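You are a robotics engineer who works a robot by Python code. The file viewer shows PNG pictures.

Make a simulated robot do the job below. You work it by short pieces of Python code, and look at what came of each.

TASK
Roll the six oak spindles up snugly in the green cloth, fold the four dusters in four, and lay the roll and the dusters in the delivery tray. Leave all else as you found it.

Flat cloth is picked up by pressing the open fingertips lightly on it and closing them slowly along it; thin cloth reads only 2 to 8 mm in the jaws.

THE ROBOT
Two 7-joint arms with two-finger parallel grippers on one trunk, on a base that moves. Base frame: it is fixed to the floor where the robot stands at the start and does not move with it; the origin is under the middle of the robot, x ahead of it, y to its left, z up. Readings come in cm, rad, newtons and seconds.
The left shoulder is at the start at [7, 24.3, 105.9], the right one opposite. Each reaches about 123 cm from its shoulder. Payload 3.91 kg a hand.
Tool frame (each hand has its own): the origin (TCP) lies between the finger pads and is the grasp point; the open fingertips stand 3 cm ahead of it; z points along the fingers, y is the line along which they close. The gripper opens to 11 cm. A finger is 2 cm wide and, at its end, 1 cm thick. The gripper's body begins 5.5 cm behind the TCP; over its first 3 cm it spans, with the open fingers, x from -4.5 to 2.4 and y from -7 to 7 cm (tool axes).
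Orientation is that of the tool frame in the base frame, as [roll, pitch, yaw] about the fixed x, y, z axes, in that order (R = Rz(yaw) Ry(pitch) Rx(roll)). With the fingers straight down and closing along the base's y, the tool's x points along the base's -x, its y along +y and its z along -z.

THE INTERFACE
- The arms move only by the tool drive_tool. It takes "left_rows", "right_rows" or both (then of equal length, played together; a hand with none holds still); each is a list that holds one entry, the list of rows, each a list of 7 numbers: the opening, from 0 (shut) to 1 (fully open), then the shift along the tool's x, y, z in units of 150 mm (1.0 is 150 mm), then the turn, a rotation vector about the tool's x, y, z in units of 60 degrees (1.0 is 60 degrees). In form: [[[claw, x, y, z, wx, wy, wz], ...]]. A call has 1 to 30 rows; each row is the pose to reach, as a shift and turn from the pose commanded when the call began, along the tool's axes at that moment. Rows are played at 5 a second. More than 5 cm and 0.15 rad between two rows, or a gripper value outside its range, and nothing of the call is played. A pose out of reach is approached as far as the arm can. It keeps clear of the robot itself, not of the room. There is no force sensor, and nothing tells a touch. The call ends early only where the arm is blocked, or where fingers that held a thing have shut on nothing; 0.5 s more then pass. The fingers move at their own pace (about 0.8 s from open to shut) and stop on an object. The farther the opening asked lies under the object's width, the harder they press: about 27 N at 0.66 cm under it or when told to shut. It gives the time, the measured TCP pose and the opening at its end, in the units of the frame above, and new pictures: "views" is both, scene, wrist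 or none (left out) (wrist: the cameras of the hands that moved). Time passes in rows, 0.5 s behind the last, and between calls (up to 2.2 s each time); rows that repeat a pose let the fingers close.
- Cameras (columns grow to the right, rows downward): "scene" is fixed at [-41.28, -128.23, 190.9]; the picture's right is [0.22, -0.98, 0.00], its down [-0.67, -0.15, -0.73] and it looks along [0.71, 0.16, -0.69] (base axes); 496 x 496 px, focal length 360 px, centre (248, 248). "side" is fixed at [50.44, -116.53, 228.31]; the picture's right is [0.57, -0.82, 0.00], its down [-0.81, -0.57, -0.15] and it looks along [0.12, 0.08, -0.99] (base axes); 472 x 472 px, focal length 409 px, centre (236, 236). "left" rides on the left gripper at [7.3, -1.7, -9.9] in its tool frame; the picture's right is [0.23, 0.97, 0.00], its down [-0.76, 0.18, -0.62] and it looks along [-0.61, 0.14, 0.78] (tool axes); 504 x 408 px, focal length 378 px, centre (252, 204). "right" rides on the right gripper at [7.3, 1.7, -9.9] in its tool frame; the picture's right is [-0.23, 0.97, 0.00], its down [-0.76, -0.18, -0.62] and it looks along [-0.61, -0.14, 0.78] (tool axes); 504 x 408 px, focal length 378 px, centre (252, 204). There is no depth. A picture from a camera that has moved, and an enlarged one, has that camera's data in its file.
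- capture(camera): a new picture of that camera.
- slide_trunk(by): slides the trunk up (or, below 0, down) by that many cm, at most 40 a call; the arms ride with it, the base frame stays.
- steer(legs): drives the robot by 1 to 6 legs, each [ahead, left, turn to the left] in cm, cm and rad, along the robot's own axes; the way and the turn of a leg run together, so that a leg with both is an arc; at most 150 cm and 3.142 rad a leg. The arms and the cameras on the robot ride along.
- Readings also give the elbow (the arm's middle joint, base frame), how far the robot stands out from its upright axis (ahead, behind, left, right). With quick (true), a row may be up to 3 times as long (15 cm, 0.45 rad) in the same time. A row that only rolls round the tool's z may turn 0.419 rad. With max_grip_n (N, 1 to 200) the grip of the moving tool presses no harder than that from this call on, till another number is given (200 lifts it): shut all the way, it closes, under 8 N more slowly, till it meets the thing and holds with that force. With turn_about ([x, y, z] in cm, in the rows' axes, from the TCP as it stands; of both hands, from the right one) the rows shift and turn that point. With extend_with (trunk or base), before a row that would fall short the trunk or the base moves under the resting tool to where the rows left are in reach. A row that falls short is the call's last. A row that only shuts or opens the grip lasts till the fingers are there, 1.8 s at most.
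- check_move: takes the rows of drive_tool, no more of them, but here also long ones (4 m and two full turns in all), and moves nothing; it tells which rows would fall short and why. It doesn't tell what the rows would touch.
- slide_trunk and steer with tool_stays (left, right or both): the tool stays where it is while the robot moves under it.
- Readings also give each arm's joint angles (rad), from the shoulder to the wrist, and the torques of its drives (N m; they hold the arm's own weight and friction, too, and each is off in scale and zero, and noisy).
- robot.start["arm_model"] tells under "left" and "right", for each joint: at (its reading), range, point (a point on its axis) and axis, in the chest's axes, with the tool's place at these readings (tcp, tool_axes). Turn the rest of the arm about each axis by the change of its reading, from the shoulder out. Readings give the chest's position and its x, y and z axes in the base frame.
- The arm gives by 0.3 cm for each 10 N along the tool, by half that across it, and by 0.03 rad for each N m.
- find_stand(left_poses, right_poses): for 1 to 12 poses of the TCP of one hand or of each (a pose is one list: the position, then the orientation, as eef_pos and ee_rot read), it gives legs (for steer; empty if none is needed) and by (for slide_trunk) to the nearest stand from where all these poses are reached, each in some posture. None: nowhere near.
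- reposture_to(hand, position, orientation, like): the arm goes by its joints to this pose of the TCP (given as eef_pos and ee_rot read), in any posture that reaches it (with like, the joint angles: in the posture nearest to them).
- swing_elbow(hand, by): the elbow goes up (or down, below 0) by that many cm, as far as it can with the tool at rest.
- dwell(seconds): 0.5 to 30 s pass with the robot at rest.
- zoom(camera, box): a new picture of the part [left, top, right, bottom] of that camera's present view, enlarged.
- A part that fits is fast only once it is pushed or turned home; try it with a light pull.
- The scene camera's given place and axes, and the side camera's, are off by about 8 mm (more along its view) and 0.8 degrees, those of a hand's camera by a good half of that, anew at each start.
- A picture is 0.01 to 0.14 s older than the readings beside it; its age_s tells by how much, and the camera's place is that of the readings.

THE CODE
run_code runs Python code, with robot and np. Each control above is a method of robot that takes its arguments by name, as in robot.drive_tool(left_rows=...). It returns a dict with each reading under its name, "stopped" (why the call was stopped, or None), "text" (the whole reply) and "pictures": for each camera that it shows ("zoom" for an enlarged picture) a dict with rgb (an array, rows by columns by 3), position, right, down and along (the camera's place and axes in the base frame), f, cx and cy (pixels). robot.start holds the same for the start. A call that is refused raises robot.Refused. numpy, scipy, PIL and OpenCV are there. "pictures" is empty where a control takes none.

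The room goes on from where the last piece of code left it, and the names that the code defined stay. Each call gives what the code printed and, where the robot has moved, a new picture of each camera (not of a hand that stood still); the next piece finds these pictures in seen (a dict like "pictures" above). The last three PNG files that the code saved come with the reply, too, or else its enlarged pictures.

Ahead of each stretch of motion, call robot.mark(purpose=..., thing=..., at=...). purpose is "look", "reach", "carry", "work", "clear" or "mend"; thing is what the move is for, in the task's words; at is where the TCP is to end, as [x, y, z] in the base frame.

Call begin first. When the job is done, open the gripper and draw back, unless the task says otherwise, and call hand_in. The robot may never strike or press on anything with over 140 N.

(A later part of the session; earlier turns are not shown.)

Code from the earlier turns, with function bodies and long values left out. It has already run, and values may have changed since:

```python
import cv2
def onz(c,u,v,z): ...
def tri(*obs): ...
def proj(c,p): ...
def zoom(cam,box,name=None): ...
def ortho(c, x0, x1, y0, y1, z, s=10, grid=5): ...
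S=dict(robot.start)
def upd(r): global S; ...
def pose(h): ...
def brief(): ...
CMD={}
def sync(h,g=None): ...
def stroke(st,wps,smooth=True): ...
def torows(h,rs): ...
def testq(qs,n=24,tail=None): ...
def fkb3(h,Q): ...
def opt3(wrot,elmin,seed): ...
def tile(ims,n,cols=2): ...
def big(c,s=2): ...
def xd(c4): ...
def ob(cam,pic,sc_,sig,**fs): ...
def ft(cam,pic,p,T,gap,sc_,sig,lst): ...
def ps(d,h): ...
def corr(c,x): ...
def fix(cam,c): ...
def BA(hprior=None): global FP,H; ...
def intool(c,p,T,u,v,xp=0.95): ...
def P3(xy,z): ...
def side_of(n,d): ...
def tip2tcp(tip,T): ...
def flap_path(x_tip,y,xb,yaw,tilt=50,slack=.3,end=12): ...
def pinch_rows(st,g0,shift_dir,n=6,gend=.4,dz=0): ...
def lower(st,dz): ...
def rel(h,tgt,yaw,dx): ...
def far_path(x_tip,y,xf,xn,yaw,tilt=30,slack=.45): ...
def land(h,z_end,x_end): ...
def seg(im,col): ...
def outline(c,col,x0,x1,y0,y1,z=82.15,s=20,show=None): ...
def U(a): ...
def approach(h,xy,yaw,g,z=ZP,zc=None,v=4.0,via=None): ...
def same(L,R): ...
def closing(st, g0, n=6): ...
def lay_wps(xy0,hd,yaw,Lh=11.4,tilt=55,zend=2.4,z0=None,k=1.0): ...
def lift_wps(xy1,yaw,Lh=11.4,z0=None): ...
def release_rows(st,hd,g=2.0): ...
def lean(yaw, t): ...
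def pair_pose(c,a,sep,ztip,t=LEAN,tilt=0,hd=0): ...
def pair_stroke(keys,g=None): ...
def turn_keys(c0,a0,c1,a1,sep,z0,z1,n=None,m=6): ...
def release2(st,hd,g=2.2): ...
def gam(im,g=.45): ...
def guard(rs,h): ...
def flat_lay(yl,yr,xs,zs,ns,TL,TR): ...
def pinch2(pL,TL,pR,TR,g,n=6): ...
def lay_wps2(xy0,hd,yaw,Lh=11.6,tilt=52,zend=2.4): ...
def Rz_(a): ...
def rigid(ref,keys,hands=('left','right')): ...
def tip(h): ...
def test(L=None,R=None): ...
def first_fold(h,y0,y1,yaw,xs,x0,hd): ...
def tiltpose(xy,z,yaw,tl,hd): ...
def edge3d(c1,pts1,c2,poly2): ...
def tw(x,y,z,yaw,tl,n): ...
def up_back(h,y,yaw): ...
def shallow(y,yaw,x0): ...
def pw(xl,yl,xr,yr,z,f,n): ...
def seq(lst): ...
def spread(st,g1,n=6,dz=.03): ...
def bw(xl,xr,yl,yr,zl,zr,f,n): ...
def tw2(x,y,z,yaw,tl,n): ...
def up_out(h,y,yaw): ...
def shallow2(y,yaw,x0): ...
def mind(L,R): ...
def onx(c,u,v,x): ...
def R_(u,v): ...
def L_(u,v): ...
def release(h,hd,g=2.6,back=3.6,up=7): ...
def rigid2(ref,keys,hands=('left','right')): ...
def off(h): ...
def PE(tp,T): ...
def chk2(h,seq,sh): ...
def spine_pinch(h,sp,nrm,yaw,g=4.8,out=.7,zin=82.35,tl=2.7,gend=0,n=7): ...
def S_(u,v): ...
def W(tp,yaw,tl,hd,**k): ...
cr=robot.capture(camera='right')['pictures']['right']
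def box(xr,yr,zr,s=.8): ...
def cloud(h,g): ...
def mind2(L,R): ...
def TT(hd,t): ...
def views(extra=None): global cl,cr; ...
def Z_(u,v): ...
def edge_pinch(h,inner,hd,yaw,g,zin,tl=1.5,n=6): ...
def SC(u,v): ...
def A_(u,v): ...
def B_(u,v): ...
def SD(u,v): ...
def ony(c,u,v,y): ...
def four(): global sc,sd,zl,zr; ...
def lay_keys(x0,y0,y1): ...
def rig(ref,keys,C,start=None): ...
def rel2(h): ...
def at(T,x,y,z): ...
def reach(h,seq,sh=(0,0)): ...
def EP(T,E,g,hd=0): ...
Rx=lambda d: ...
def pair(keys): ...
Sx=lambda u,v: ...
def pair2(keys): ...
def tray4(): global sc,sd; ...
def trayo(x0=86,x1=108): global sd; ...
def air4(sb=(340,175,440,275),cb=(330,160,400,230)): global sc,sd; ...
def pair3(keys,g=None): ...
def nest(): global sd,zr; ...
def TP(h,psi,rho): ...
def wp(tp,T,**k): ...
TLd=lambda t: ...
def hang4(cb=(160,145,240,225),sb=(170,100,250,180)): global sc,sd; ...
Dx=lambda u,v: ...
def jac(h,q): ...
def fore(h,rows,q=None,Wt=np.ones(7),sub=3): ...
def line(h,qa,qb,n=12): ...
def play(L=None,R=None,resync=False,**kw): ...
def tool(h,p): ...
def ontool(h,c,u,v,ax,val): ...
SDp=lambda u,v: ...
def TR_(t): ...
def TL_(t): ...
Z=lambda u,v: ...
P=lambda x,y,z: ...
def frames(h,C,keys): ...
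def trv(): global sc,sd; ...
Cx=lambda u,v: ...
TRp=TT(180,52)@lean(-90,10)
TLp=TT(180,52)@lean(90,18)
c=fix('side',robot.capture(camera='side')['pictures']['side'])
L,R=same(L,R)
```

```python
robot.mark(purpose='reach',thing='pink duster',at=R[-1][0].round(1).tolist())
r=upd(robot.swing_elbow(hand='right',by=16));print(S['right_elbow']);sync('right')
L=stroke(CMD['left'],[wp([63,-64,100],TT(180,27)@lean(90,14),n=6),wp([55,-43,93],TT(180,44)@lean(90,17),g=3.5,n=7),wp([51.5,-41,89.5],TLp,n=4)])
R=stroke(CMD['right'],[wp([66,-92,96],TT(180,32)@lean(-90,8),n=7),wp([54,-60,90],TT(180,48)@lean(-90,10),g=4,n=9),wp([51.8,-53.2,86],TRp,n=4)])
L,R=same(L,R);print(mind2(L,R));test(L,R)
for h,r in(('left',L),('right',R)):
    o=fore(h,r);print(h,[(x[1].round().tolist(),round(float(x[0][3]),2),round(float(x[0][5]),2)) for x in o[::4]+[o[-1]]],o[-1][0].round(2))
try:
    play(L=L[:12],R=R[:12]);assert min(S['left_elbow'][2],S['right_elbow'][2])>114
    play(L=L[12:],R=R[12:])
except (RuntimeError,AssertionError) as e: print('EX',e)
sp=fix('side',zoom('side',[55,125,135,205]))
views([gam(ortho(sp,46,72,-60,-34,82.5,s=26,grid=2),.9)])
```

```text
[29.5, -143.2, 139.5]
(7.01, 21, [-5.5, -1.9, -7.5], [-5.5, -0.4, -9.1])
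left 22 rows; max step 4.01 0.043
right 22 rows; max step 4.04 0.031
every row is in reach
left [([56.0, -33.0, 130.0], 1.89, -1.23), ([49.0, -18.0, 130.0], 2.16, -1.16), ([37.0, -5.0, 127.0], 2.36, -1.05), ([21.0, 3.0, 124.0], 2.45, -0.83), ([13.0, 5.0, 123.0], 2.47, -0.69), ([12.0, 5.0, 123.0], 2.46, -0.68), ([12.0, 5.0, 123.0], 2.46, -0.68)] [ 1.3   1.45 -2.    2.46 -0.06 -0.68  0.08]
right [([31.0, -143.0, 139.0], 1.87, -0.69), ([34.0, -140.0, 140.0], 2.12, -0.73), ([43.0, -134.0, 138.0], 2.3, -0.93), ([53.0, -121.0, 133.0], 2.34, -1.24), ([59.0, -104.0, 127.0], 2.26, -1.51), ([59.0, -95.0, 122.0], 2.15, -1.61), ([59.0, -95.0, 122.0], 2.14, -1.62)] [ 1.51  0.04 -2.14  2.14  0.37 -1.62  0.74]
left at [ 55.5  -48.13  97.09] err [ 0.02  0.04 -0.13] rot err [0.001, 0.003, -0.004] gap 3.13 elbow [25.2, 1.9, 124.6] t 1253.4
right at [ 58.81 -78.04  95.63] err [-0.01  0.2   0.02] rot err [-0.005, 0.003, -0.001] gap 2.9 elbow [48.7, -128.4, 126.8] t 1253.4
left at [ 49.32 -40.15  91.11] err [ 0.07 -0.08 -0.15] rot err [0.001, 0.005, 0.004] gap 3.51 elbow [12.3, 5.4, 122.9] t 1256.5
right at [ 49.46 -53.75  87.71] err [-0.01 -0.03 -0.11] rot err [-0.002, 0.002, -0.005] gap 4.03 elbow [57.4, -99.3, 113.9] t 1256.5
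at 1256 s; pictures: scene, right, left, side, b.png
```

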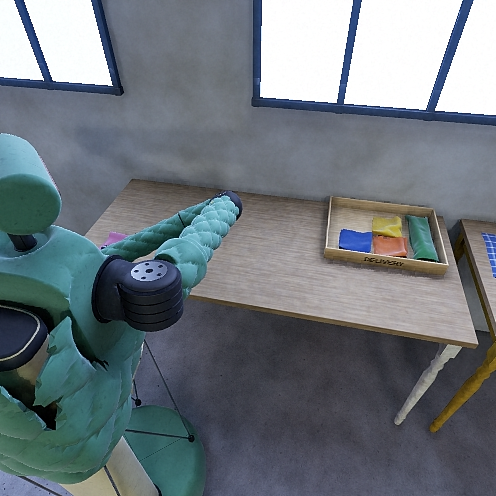

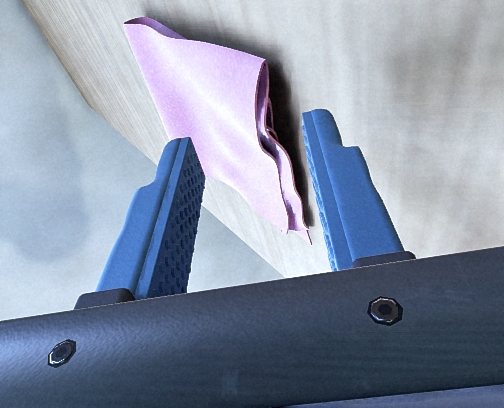

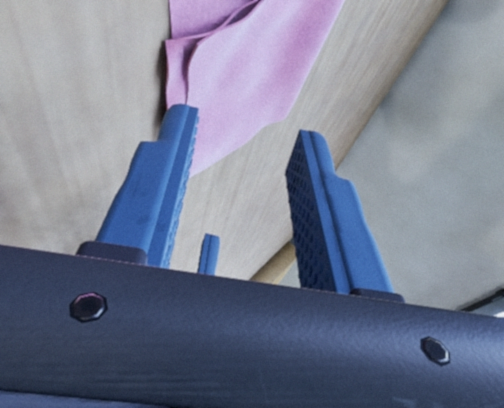

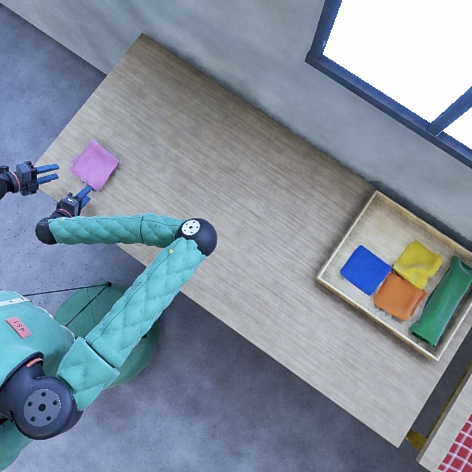

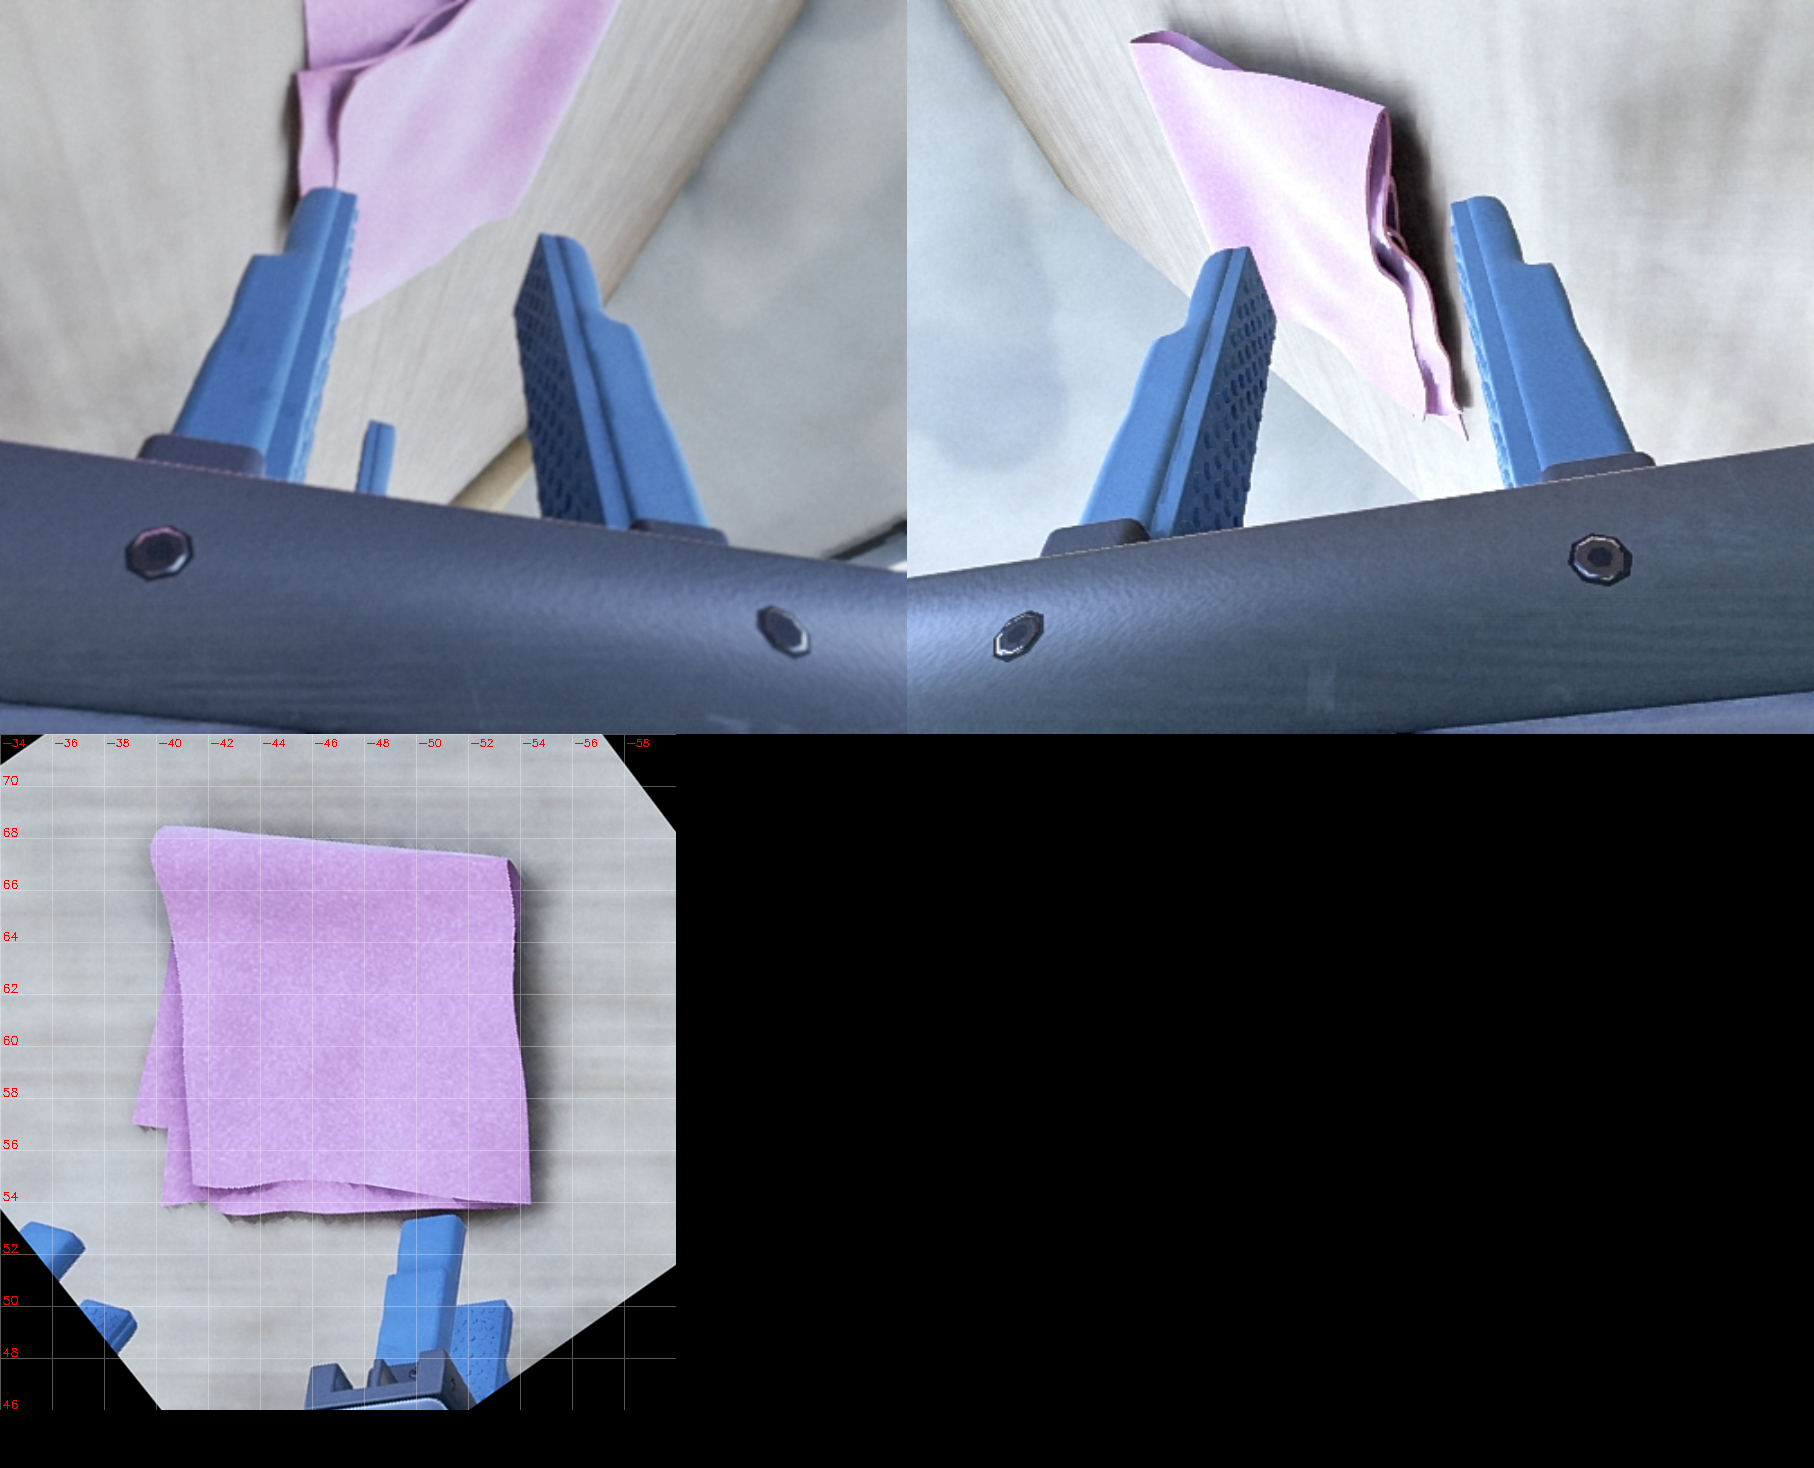

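```python
z2=zoom('right',[215,35,335,255]);z2b=zoom('right',[230,45,320,150])
tile([gam(cv2.resize(i['rgb'],None,fx=1.85,fy=1.85),1.1) for i in(z2,z2b)],'a.png')
def O(u,v,x0=46,x1=72,y1=-34,s=26,v0=734,z=82.5): return np.array([x1-(v-v0)/s,y1-u/s,z])
def side_px(P): return tuple(proj(sp,P))
print('crease corner',tri((cr,*R_(1385,105)),(sp,*side_px(O(531,1205)))))
print('top outer corner',tri((cr,*R_(1424,422)),(sp,*side_px(O(194,1184)))))
print('bottom inner corner',tri((cr,*R_(1469,441)),(sp,*side_px(O(163,1205)))))
print('closed corner',tri((cr,*R_(1131,42)),(sp,*side_px(O(509,859)))))
print(cr['position'])
```

```text
crease corner (array([ 53.92, -54.81,  82.97]), [0.18, 0.18])
top outer corner (array([ 54.79, -42.14,  83.57]), [0.17, 0.17])
bottom inner corner (array([ 54.  , -40.25,  82.27]), [0.14, 0.14])
closed corner (array([ 67.08, -54.25,  83.69]), [0.15, 0.15])
[ 41.76 -62.67  91.71]
at 1256 s; pictures: a.png
```

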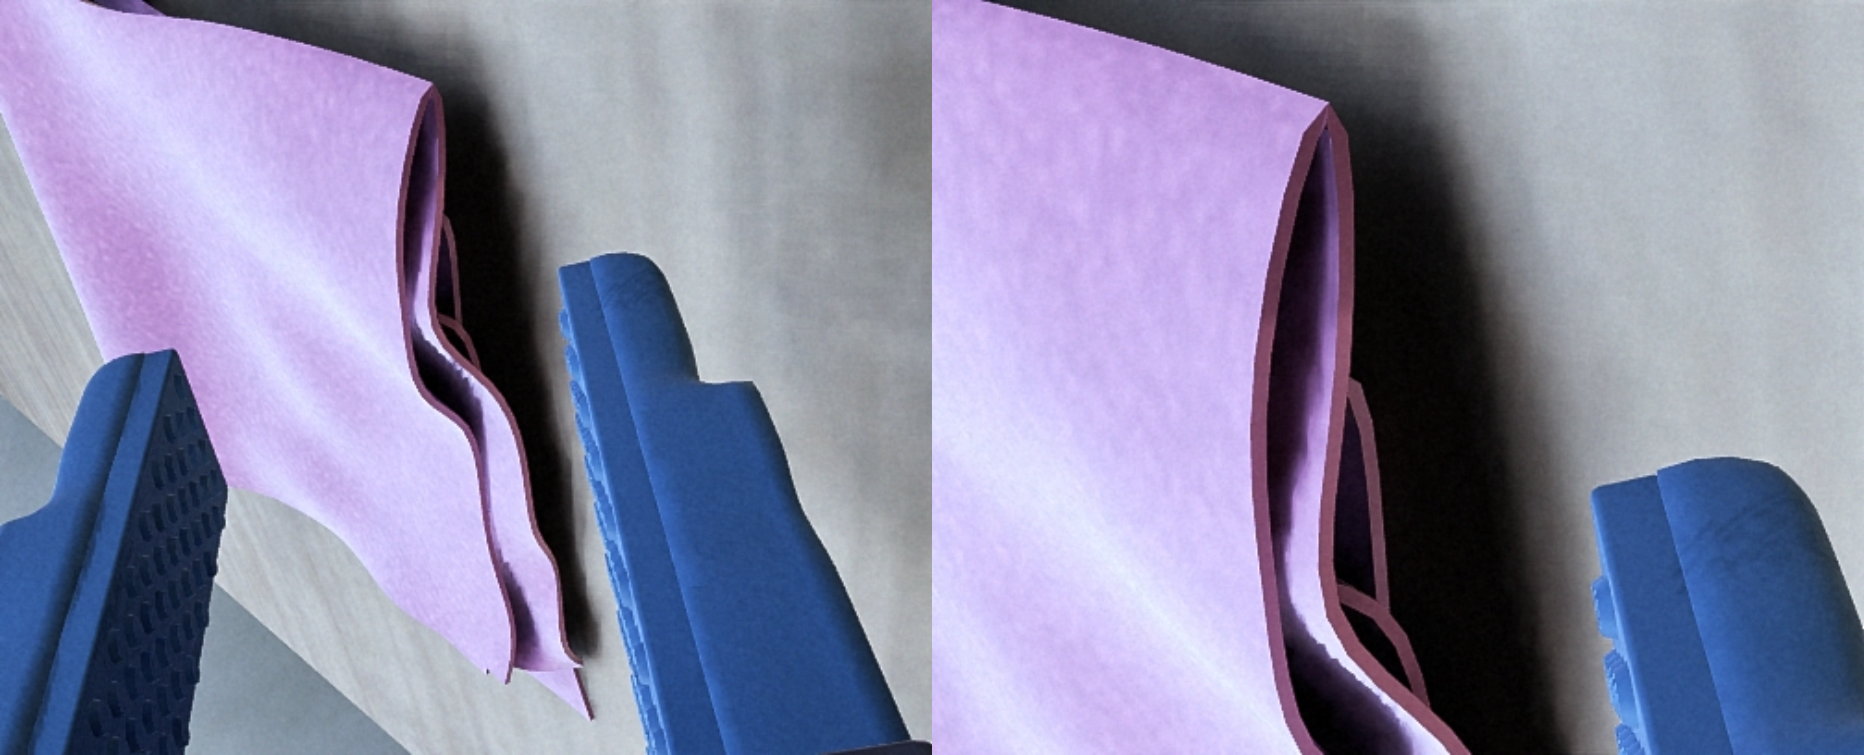

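```python
Zq=lambda u,v:(u/1.85,v/1.85)
print('inner hem',[onx(z2,*Zq(*q),53.65).round(2)[1:].tolist() for q in((436,88),(443,130),(440,220),(432,300),(445,335),(490,380),(520,440),(535,530),(555,565),(565,645),(582,665))])
print('outer hem',[onx(z2,*Zq(*q),x).round(2)[1:].tolist() for q,x in(((412,125),54),((398,220),54.2),((405,330),54.5),((425,395),54.7),((470,435),54.8),((485,520),54.7),((510,600),54.6),((510,680),54.7))])
print('lower half',[[onz(z2,*Zq(*q),z).round(1).tolist() for z in zz] for q,zz in(((449,220),(82.3,82.6)),((460,320),(82.1,82.3)),((440,316),(82.8,83.2)),((478,360),(82.3,82.6)))])
```

```text
inner hem [[-55.06, 83.13], [-54.52, 83.16], [-53.43, 83.5], [-52.43, 83.91], [-51.8, 83.84], [-50.58, 83.28], [-49.15, 82.97], [-47.17, 83.04], [-46.06, 82.78], [-43.95, 82.91], [-43.03, 82.62]]
outer hem [[-54.59, 83.35], [-53.39, 83.76], [-51.55, 83.92], [-50.1, 83.75], [-48.69, 83.07], [-46.9, 83.25], [-44.8, 83.21], [-42.64, 83.58]]
lower half [[[55.2, -52.2, 82.3], [54.7, -52.5, 82.6]], [[55.8, -49.9, 82.1], [55.5, -50.2, 82.3]], [[55.2, -50.7, 82.8], [54.6, -51.3, 83.2]], [[55.2, -49.5, 82.3], [54.8, -49.9, 82.6]]]
at 1256 s; pictures: none, as the robot has not moved
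```

```python
TRq=TT(180,54)@lean(-90,8)
R=stroke(CMD['right'],[dict(p=EP(TRq,[52.6,-53.5,83.08],4.2),T=TRq,g=4.2,n=3),dict(p=EP(TRq,[55.2,-53.4,83.05],4.2),n=5)])
print(fore('right',R)[-1][1])
try: play(R=R)
except RuntimeError as e: print(e)
z2=zoom('right',[170,20,370,220]);sp=fix('side',zoom('side',[55,125,135,205]))
views([gam(ortho(sp,46,72,-60,-34,82.5,s=26,grid=2),.9),gam(cv2.resize(z2['rgb'],None,fx=1.7,fy=1.7),1.0)])
```

```text
[ 57.46 -99.59 114.83]
right at [ 53.95 -53.82  86.32] err [-0.08 -0.   -0.18] rot err [-0.002, 0.002, 0.004] gap 4.06 elbow [57.6, -99.7, 114.8] t 1258.7
at 1259 s; pictures: scene, right, side, b.png
```

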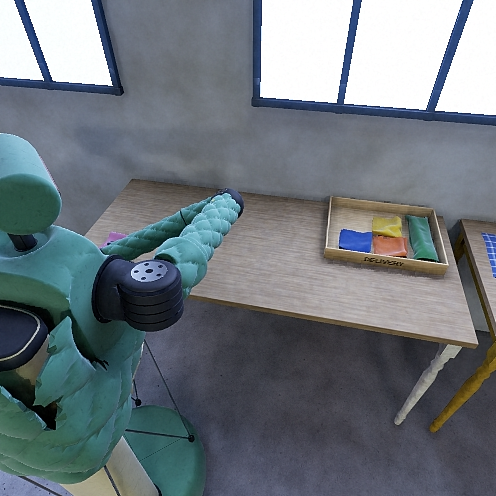

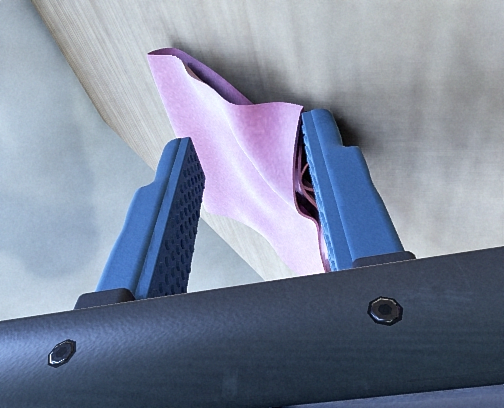

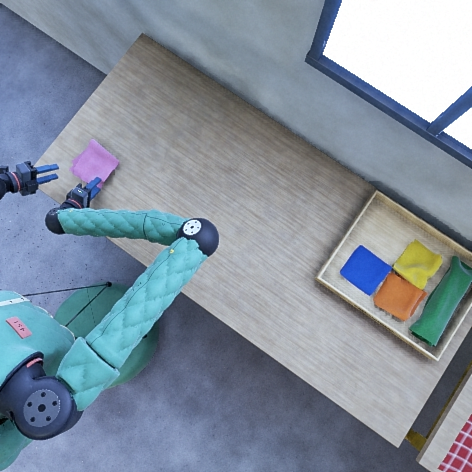

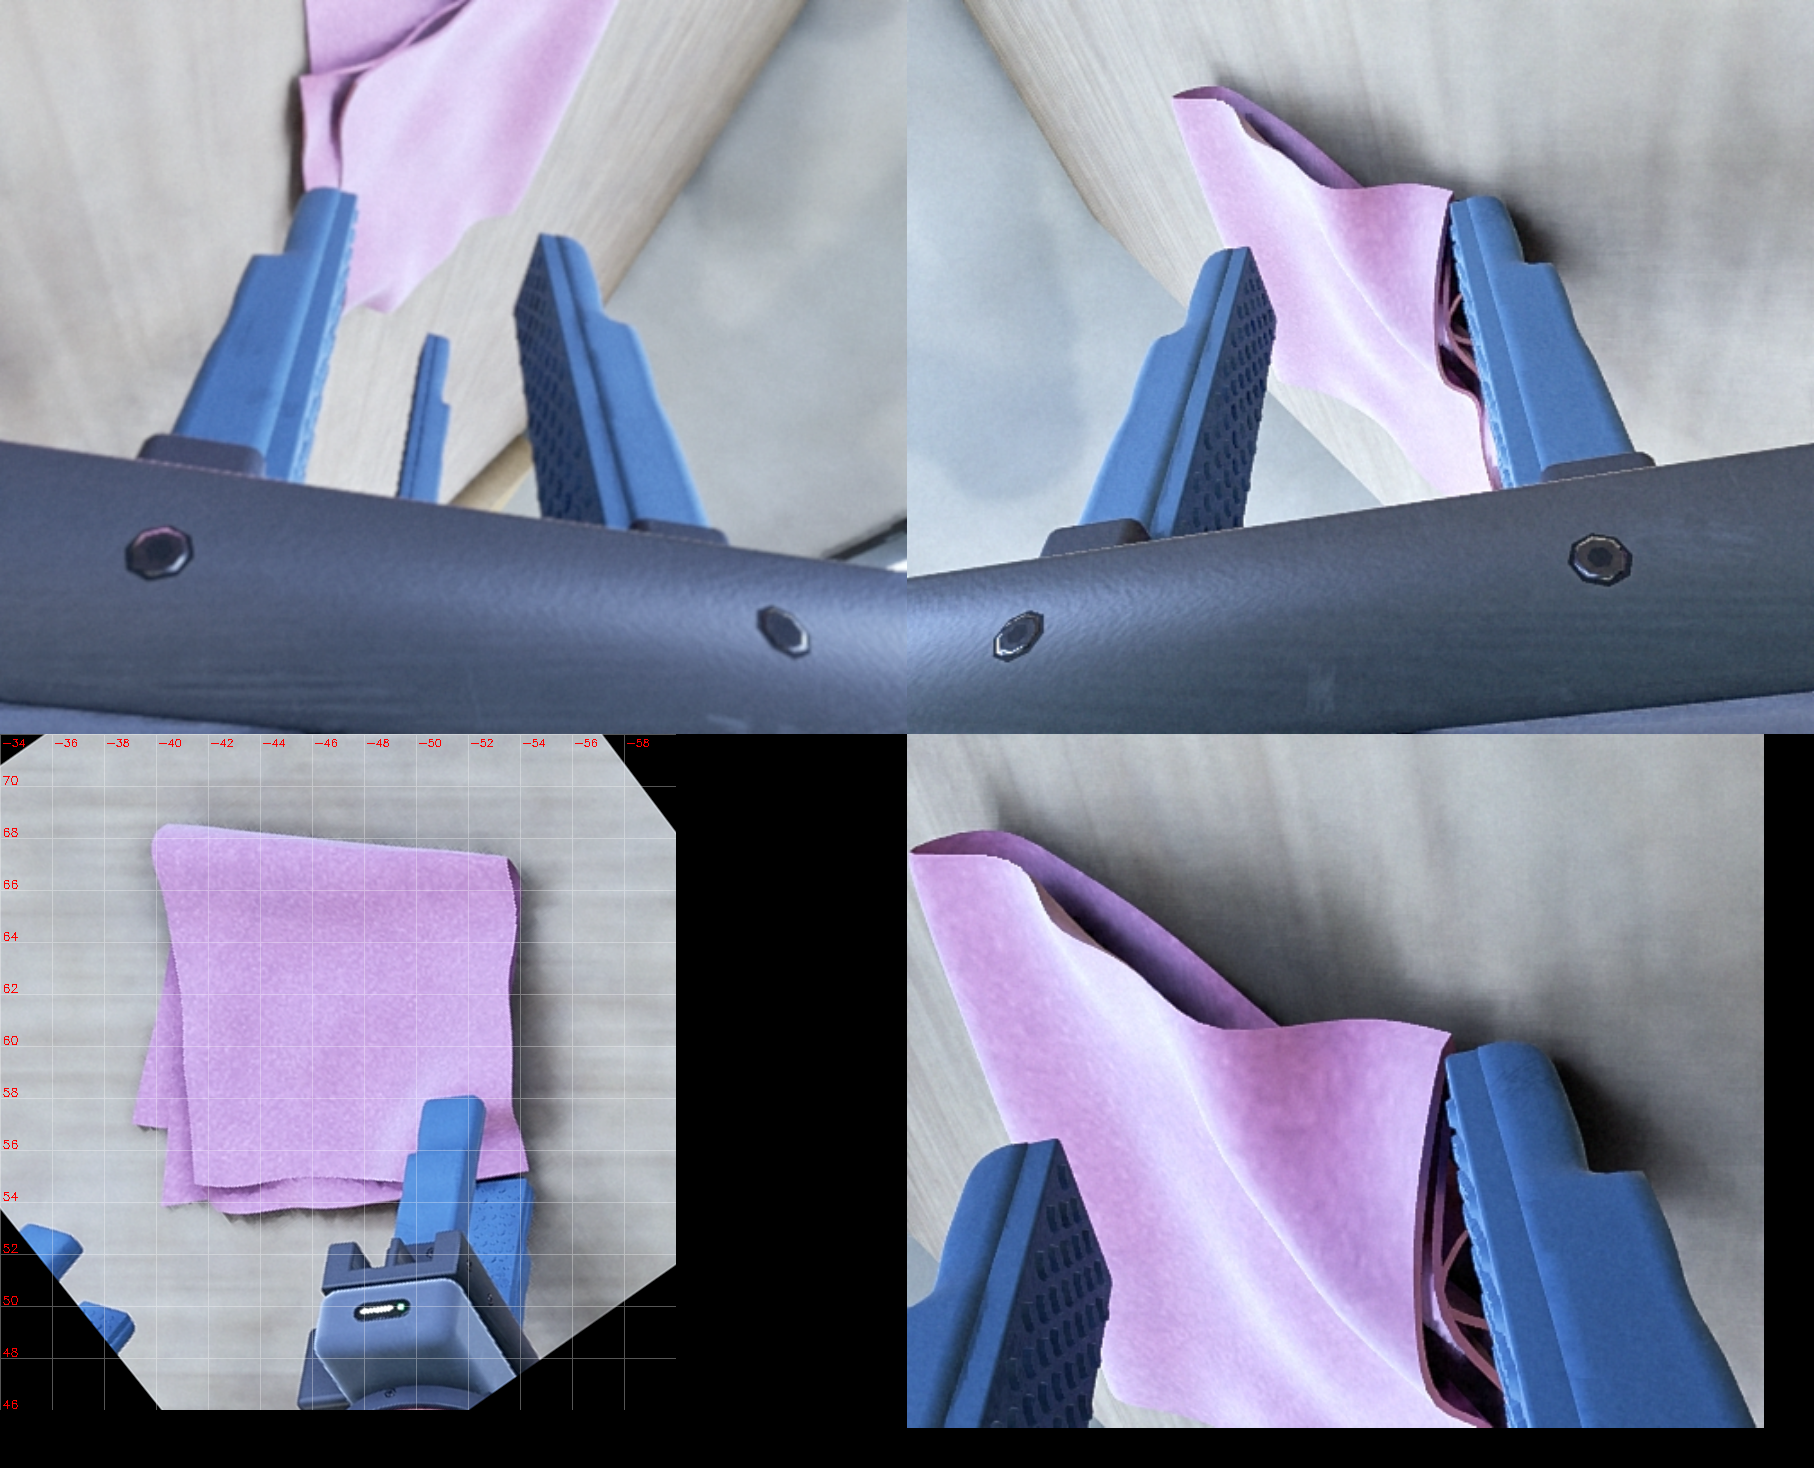

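```python
R=stroke(CMD['right'],[dict(p=EP(TRq,[53.2,-53.4,83.05],4.2),n=3),dict(p=EP(TRq,[53.2,-51.9,83.05],4.2),n=2.5)])
try: play(R=R)
except RuntimeError as e: print(e)
z2=zoom('right',[170,20,370,220]);sp=fix('side',zoom('side',[55,125,135,205]))
tile([gam(ortho(sp,46,72,-60,-34,82.5,s=26,grid=2),.9),gam(cv2.resize(z2['rgb'],None,fx=2,fy=2),1.0)],'a.png')
```

```text
right at [ 52.   -52.35  86.34] err [-0.03 -0.03 -0.16] rot err [-0.002, 0.002, 0.004] gap 4.03 elbow [57.4, -97.9, 113.7] t 1260.8
at 1261 s; pictures: scene, right, side
```

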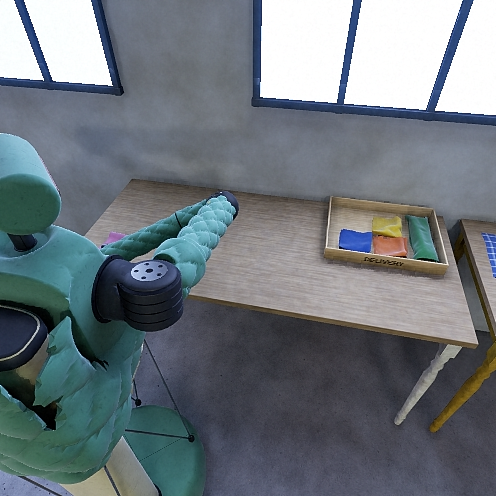

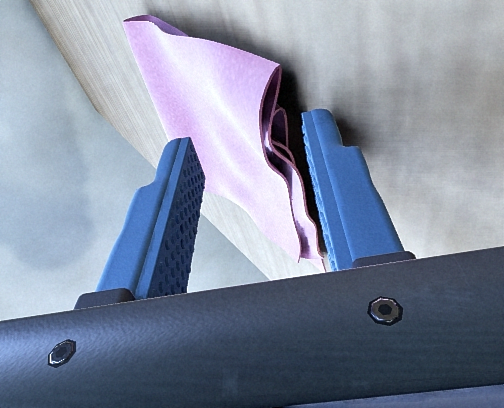

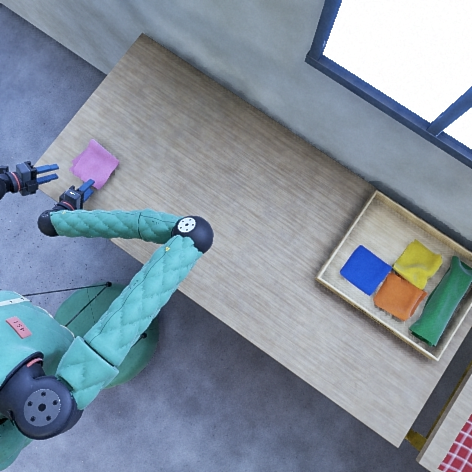

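```python
z2=zoom('right',[230,50,340,200])
tile([gam(ortho(sp,50,62,-58,-44,83.3,s=55,grid=1),.9),gam(cv2.resize(z2['rgb'],None,fx=1.85,fy=1.85),1.0)],'a.png')
print(z2['position'])
```

```text
[ 43.99 -61.03  90.24]
at 1261 s; pictures: a.png
```

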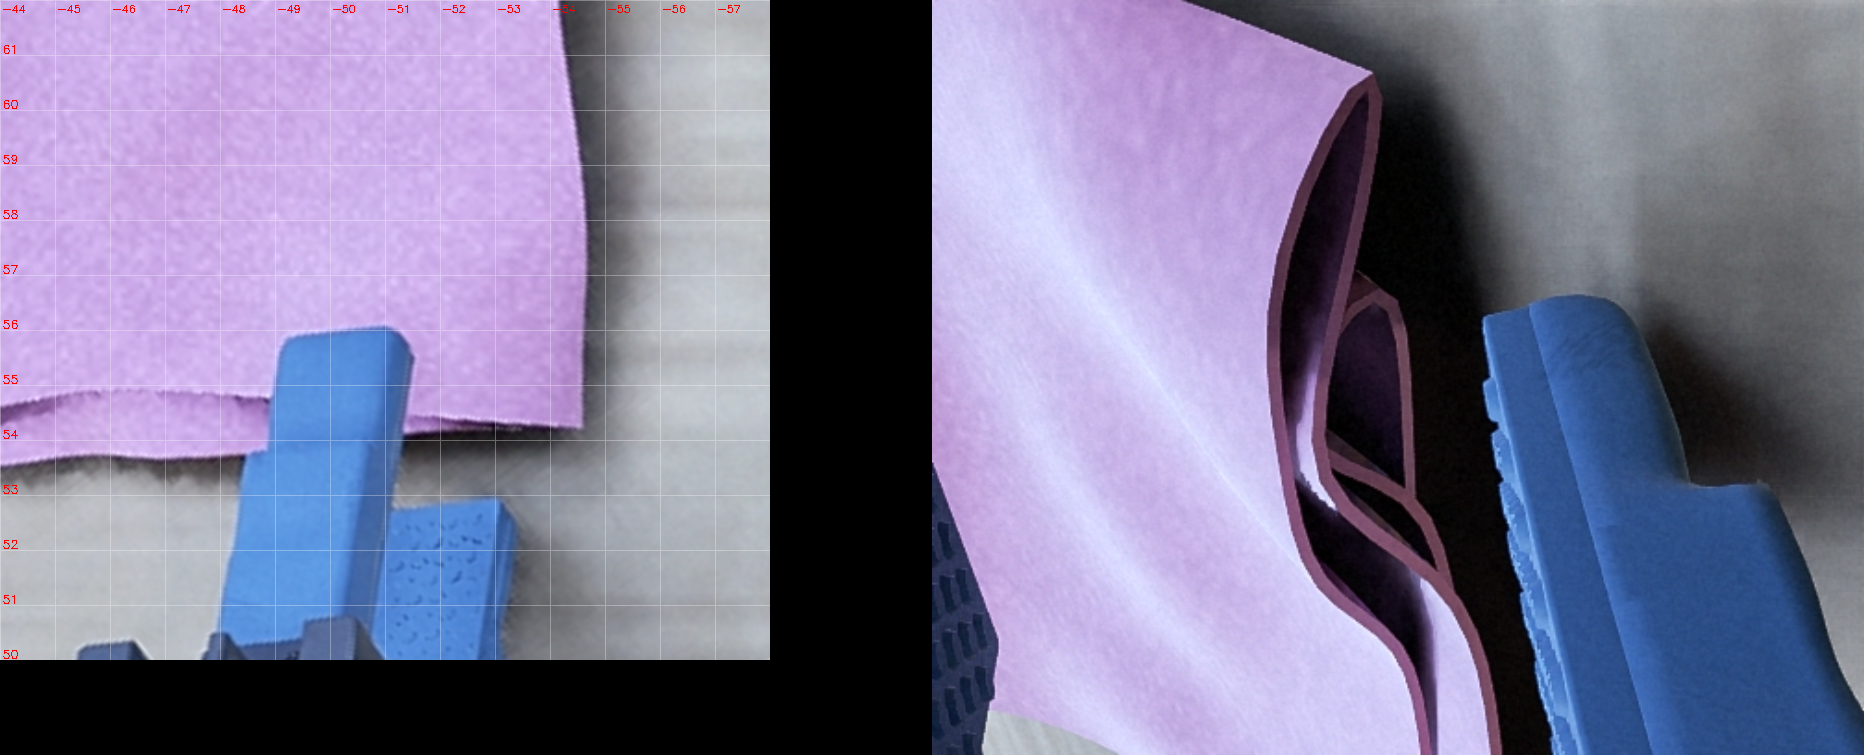

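```python
Zr=lambda u,v:((u-932)/1.85,v/1.85)
for x in(54.2,54.5):
    print(x,'inner hem',[onx(z2,*Zr(*q),x).round(2)[1:].tolist() for q in((1375,80),(1370,160),(1350,260),(1328,370),(1322,450),(1340,505),(1440,585))])
print('lower half',[[onz(z2,*Zr(*q),z).round(2).tolist() for z in zz] for q,zz in(((1398,305),(82.15,82.4)),((1412,480),(82.05,82.15)),((1375,290),(82.5,82.9)))])
p,T=pose('right');print('finger edge corners',[(p+T@np.array([sx,sy*2.015,3])).round(2).tolist() for sx in(1,-1) for sy in(1,-1)])
print(onz(z2,*Zr(1484,316),82.85))
```

```text
54.2 inner hem [[-54.61, 82.82], [-54.08, 82.99], [-53.44, 83.33], [-52.7, 83.72], [-52.08, 83.94], [-51.49, 83.89], [-50.04, 83.09]]
54.5 inner hem [[-54.43, 82.6], [-53.88, 82.77], [-53.22, 83.12], [-52.46, 83.53], [-51.81, 83.75], [-51.21, 83.71], [-49.72, 82.88]]
lower half [[[55.37, -51.91, 82.15], [55.02, -52.19, 82.4]], [[55.81, -49.72, 82.05], [55.67, -49.85, 82.15]], [[55.15, -52.34, 82.5], [54.58, -52.79, 82.9]]]
finger edge corners [[53.33, -52.93, 82.88], [55.7, -52.91, 86.13], [53.09, -50.95, 83.04], [55.47, -50.93, 86.29]]
[ 53.35 -53.    82.85]
at 1261 s; pictures: none, as the robot has not moved
```

```python
R=stroke(CMD['right'],[dict(p=EP(TRq,[55.05,-51.85,83.04],4.2),n=4)])
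for g,x,z in((4.2,55.1,83.4),(3.6,55.15,83.9),(2.8,55.2,84.3),(2.0,55.2,84.6),(1.2,55.2,84.8),(.5,55.2,84.9),(0,55.2,84.95),(0,55.2,84.95)):
    R.append((EP(TRq,[x,-51.85,z],max(g,.3)),TRq,g))
try: play(R=R)
except RuntimeError as e: print(e)
z2=zoom('right',[170,20,370,220]);sp=fix('side',zoom('side',[55,125,135,205]))
views([gam(ortho(sp,46,72,-60,-34,82.5,s=26,grid=2),.9),gam(cv2.resize(z2['rgb'],None,fx=1.7,fy=1.7),1.0)])
```

```text
right at [ 52.84 -52.29  86.68] err [-0.04 -0.02 -0.14] rot err [-0.005, 0.001, 0.004] gap 0.26 elbow [57.5, -98.2, 114.2] t 1264.4
at 1264 s; pictures: scene, right, side, b.png
```

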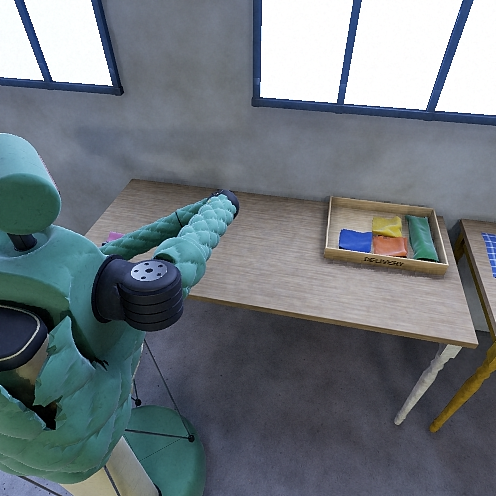

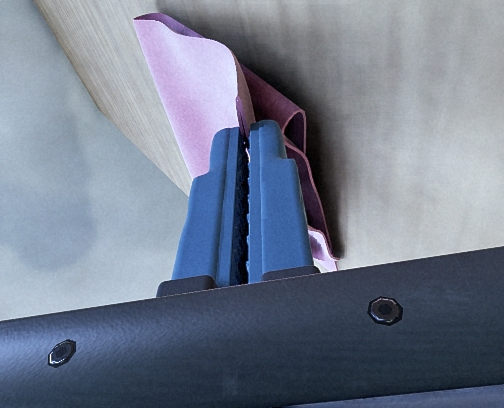

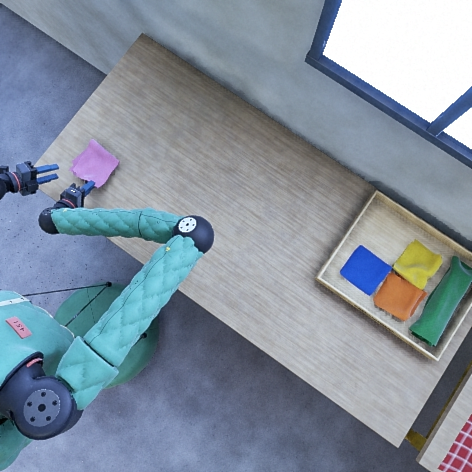

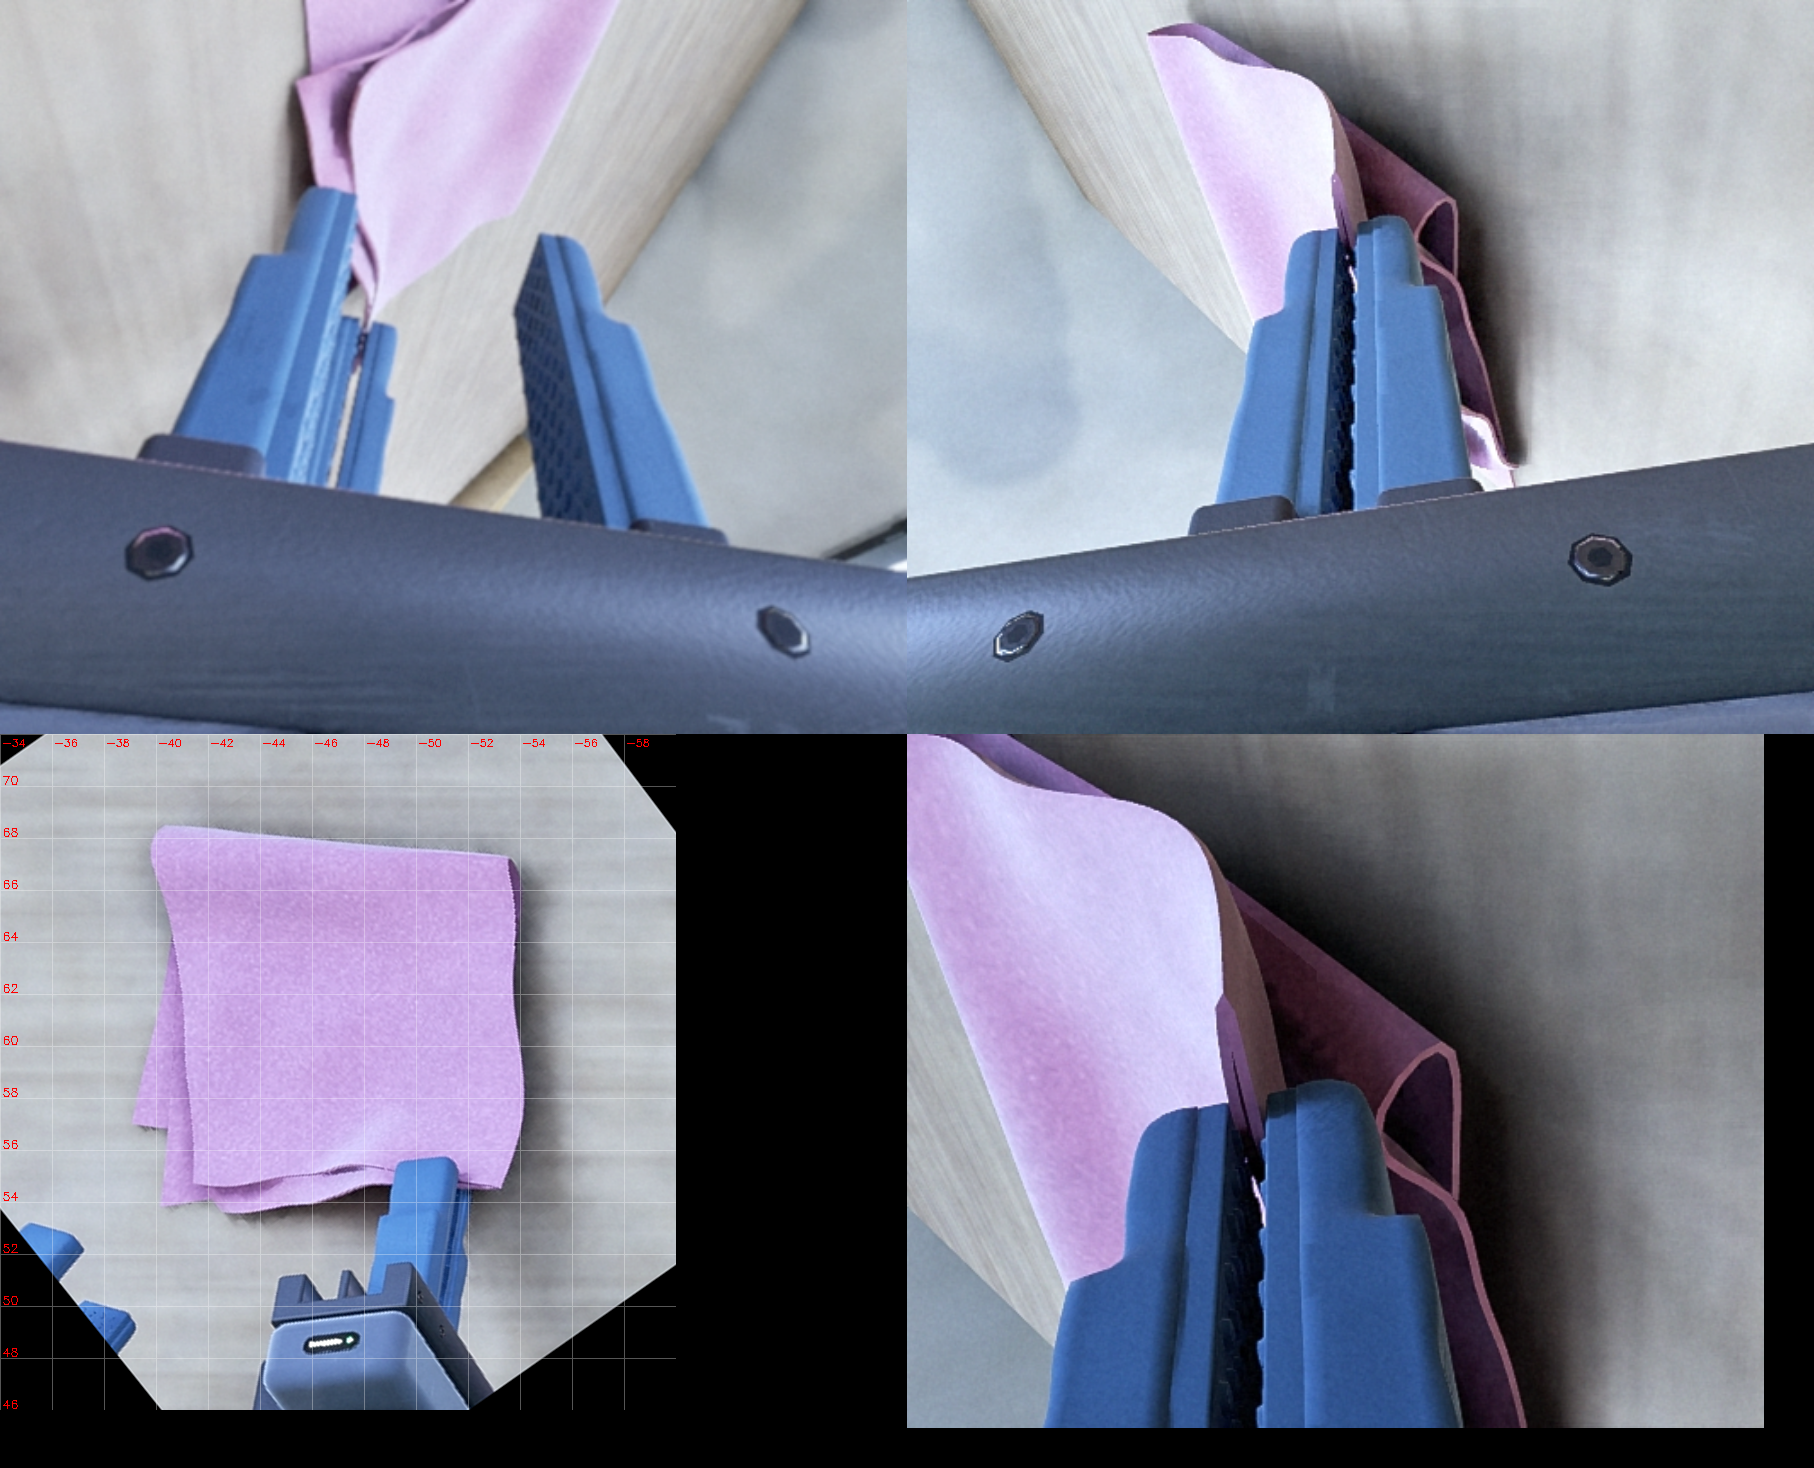

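```python
robot.mark(purpose='work',thing='pink duster',at=[55.3,-52.3,92])
R=stroke(CMD['right'],[wp([55.9,-51.9,87.5],TRq,n=3),wp([57.4,-51.9,90.2],TT(180,51)@lean(-90,10),n=3.5)])
L=stroke(CMD['left'],[wp([51.5,-40.3,88.5],TLp,n=6)])
L,R=same(L,R);print(mind2(L,R))
try: play(L=L,R=R)
except RuntimeError as e: print(e)
z1=zoom('left',[130,0,330,200]);sp=fix('side',zoom('side',[55,125,135,205]))
views([gam(ortho(sp,46,72,-60,-34,82.5,s=26,grid=2),.9),gam(cv2.resize(z1['rgb'],None,fx=1.7,fy=1.7),1.0)])
```

```text
(5.71, 0, [-5.5, 1.9, -7.5], [-5.5, -3.5, -13.0])
left at [ 49.26 -39.37  90.17] err [ 0.01  0.   -0.09] rot err [0.001, 0.005, 0.004] gap 3.51 elbow [11.8, 5.5, 122.9] t 1266.5
right at [ 55.05 -52.4   91.92] err [-0.05  0.02 -0.14] rot err [-0.001, -0.005, -0.003] gap 0.26 elbow [58.2, -100.6, 117.8] t 1266.5
at 1267 s; pictures: scene, right, left, side, b.png
```

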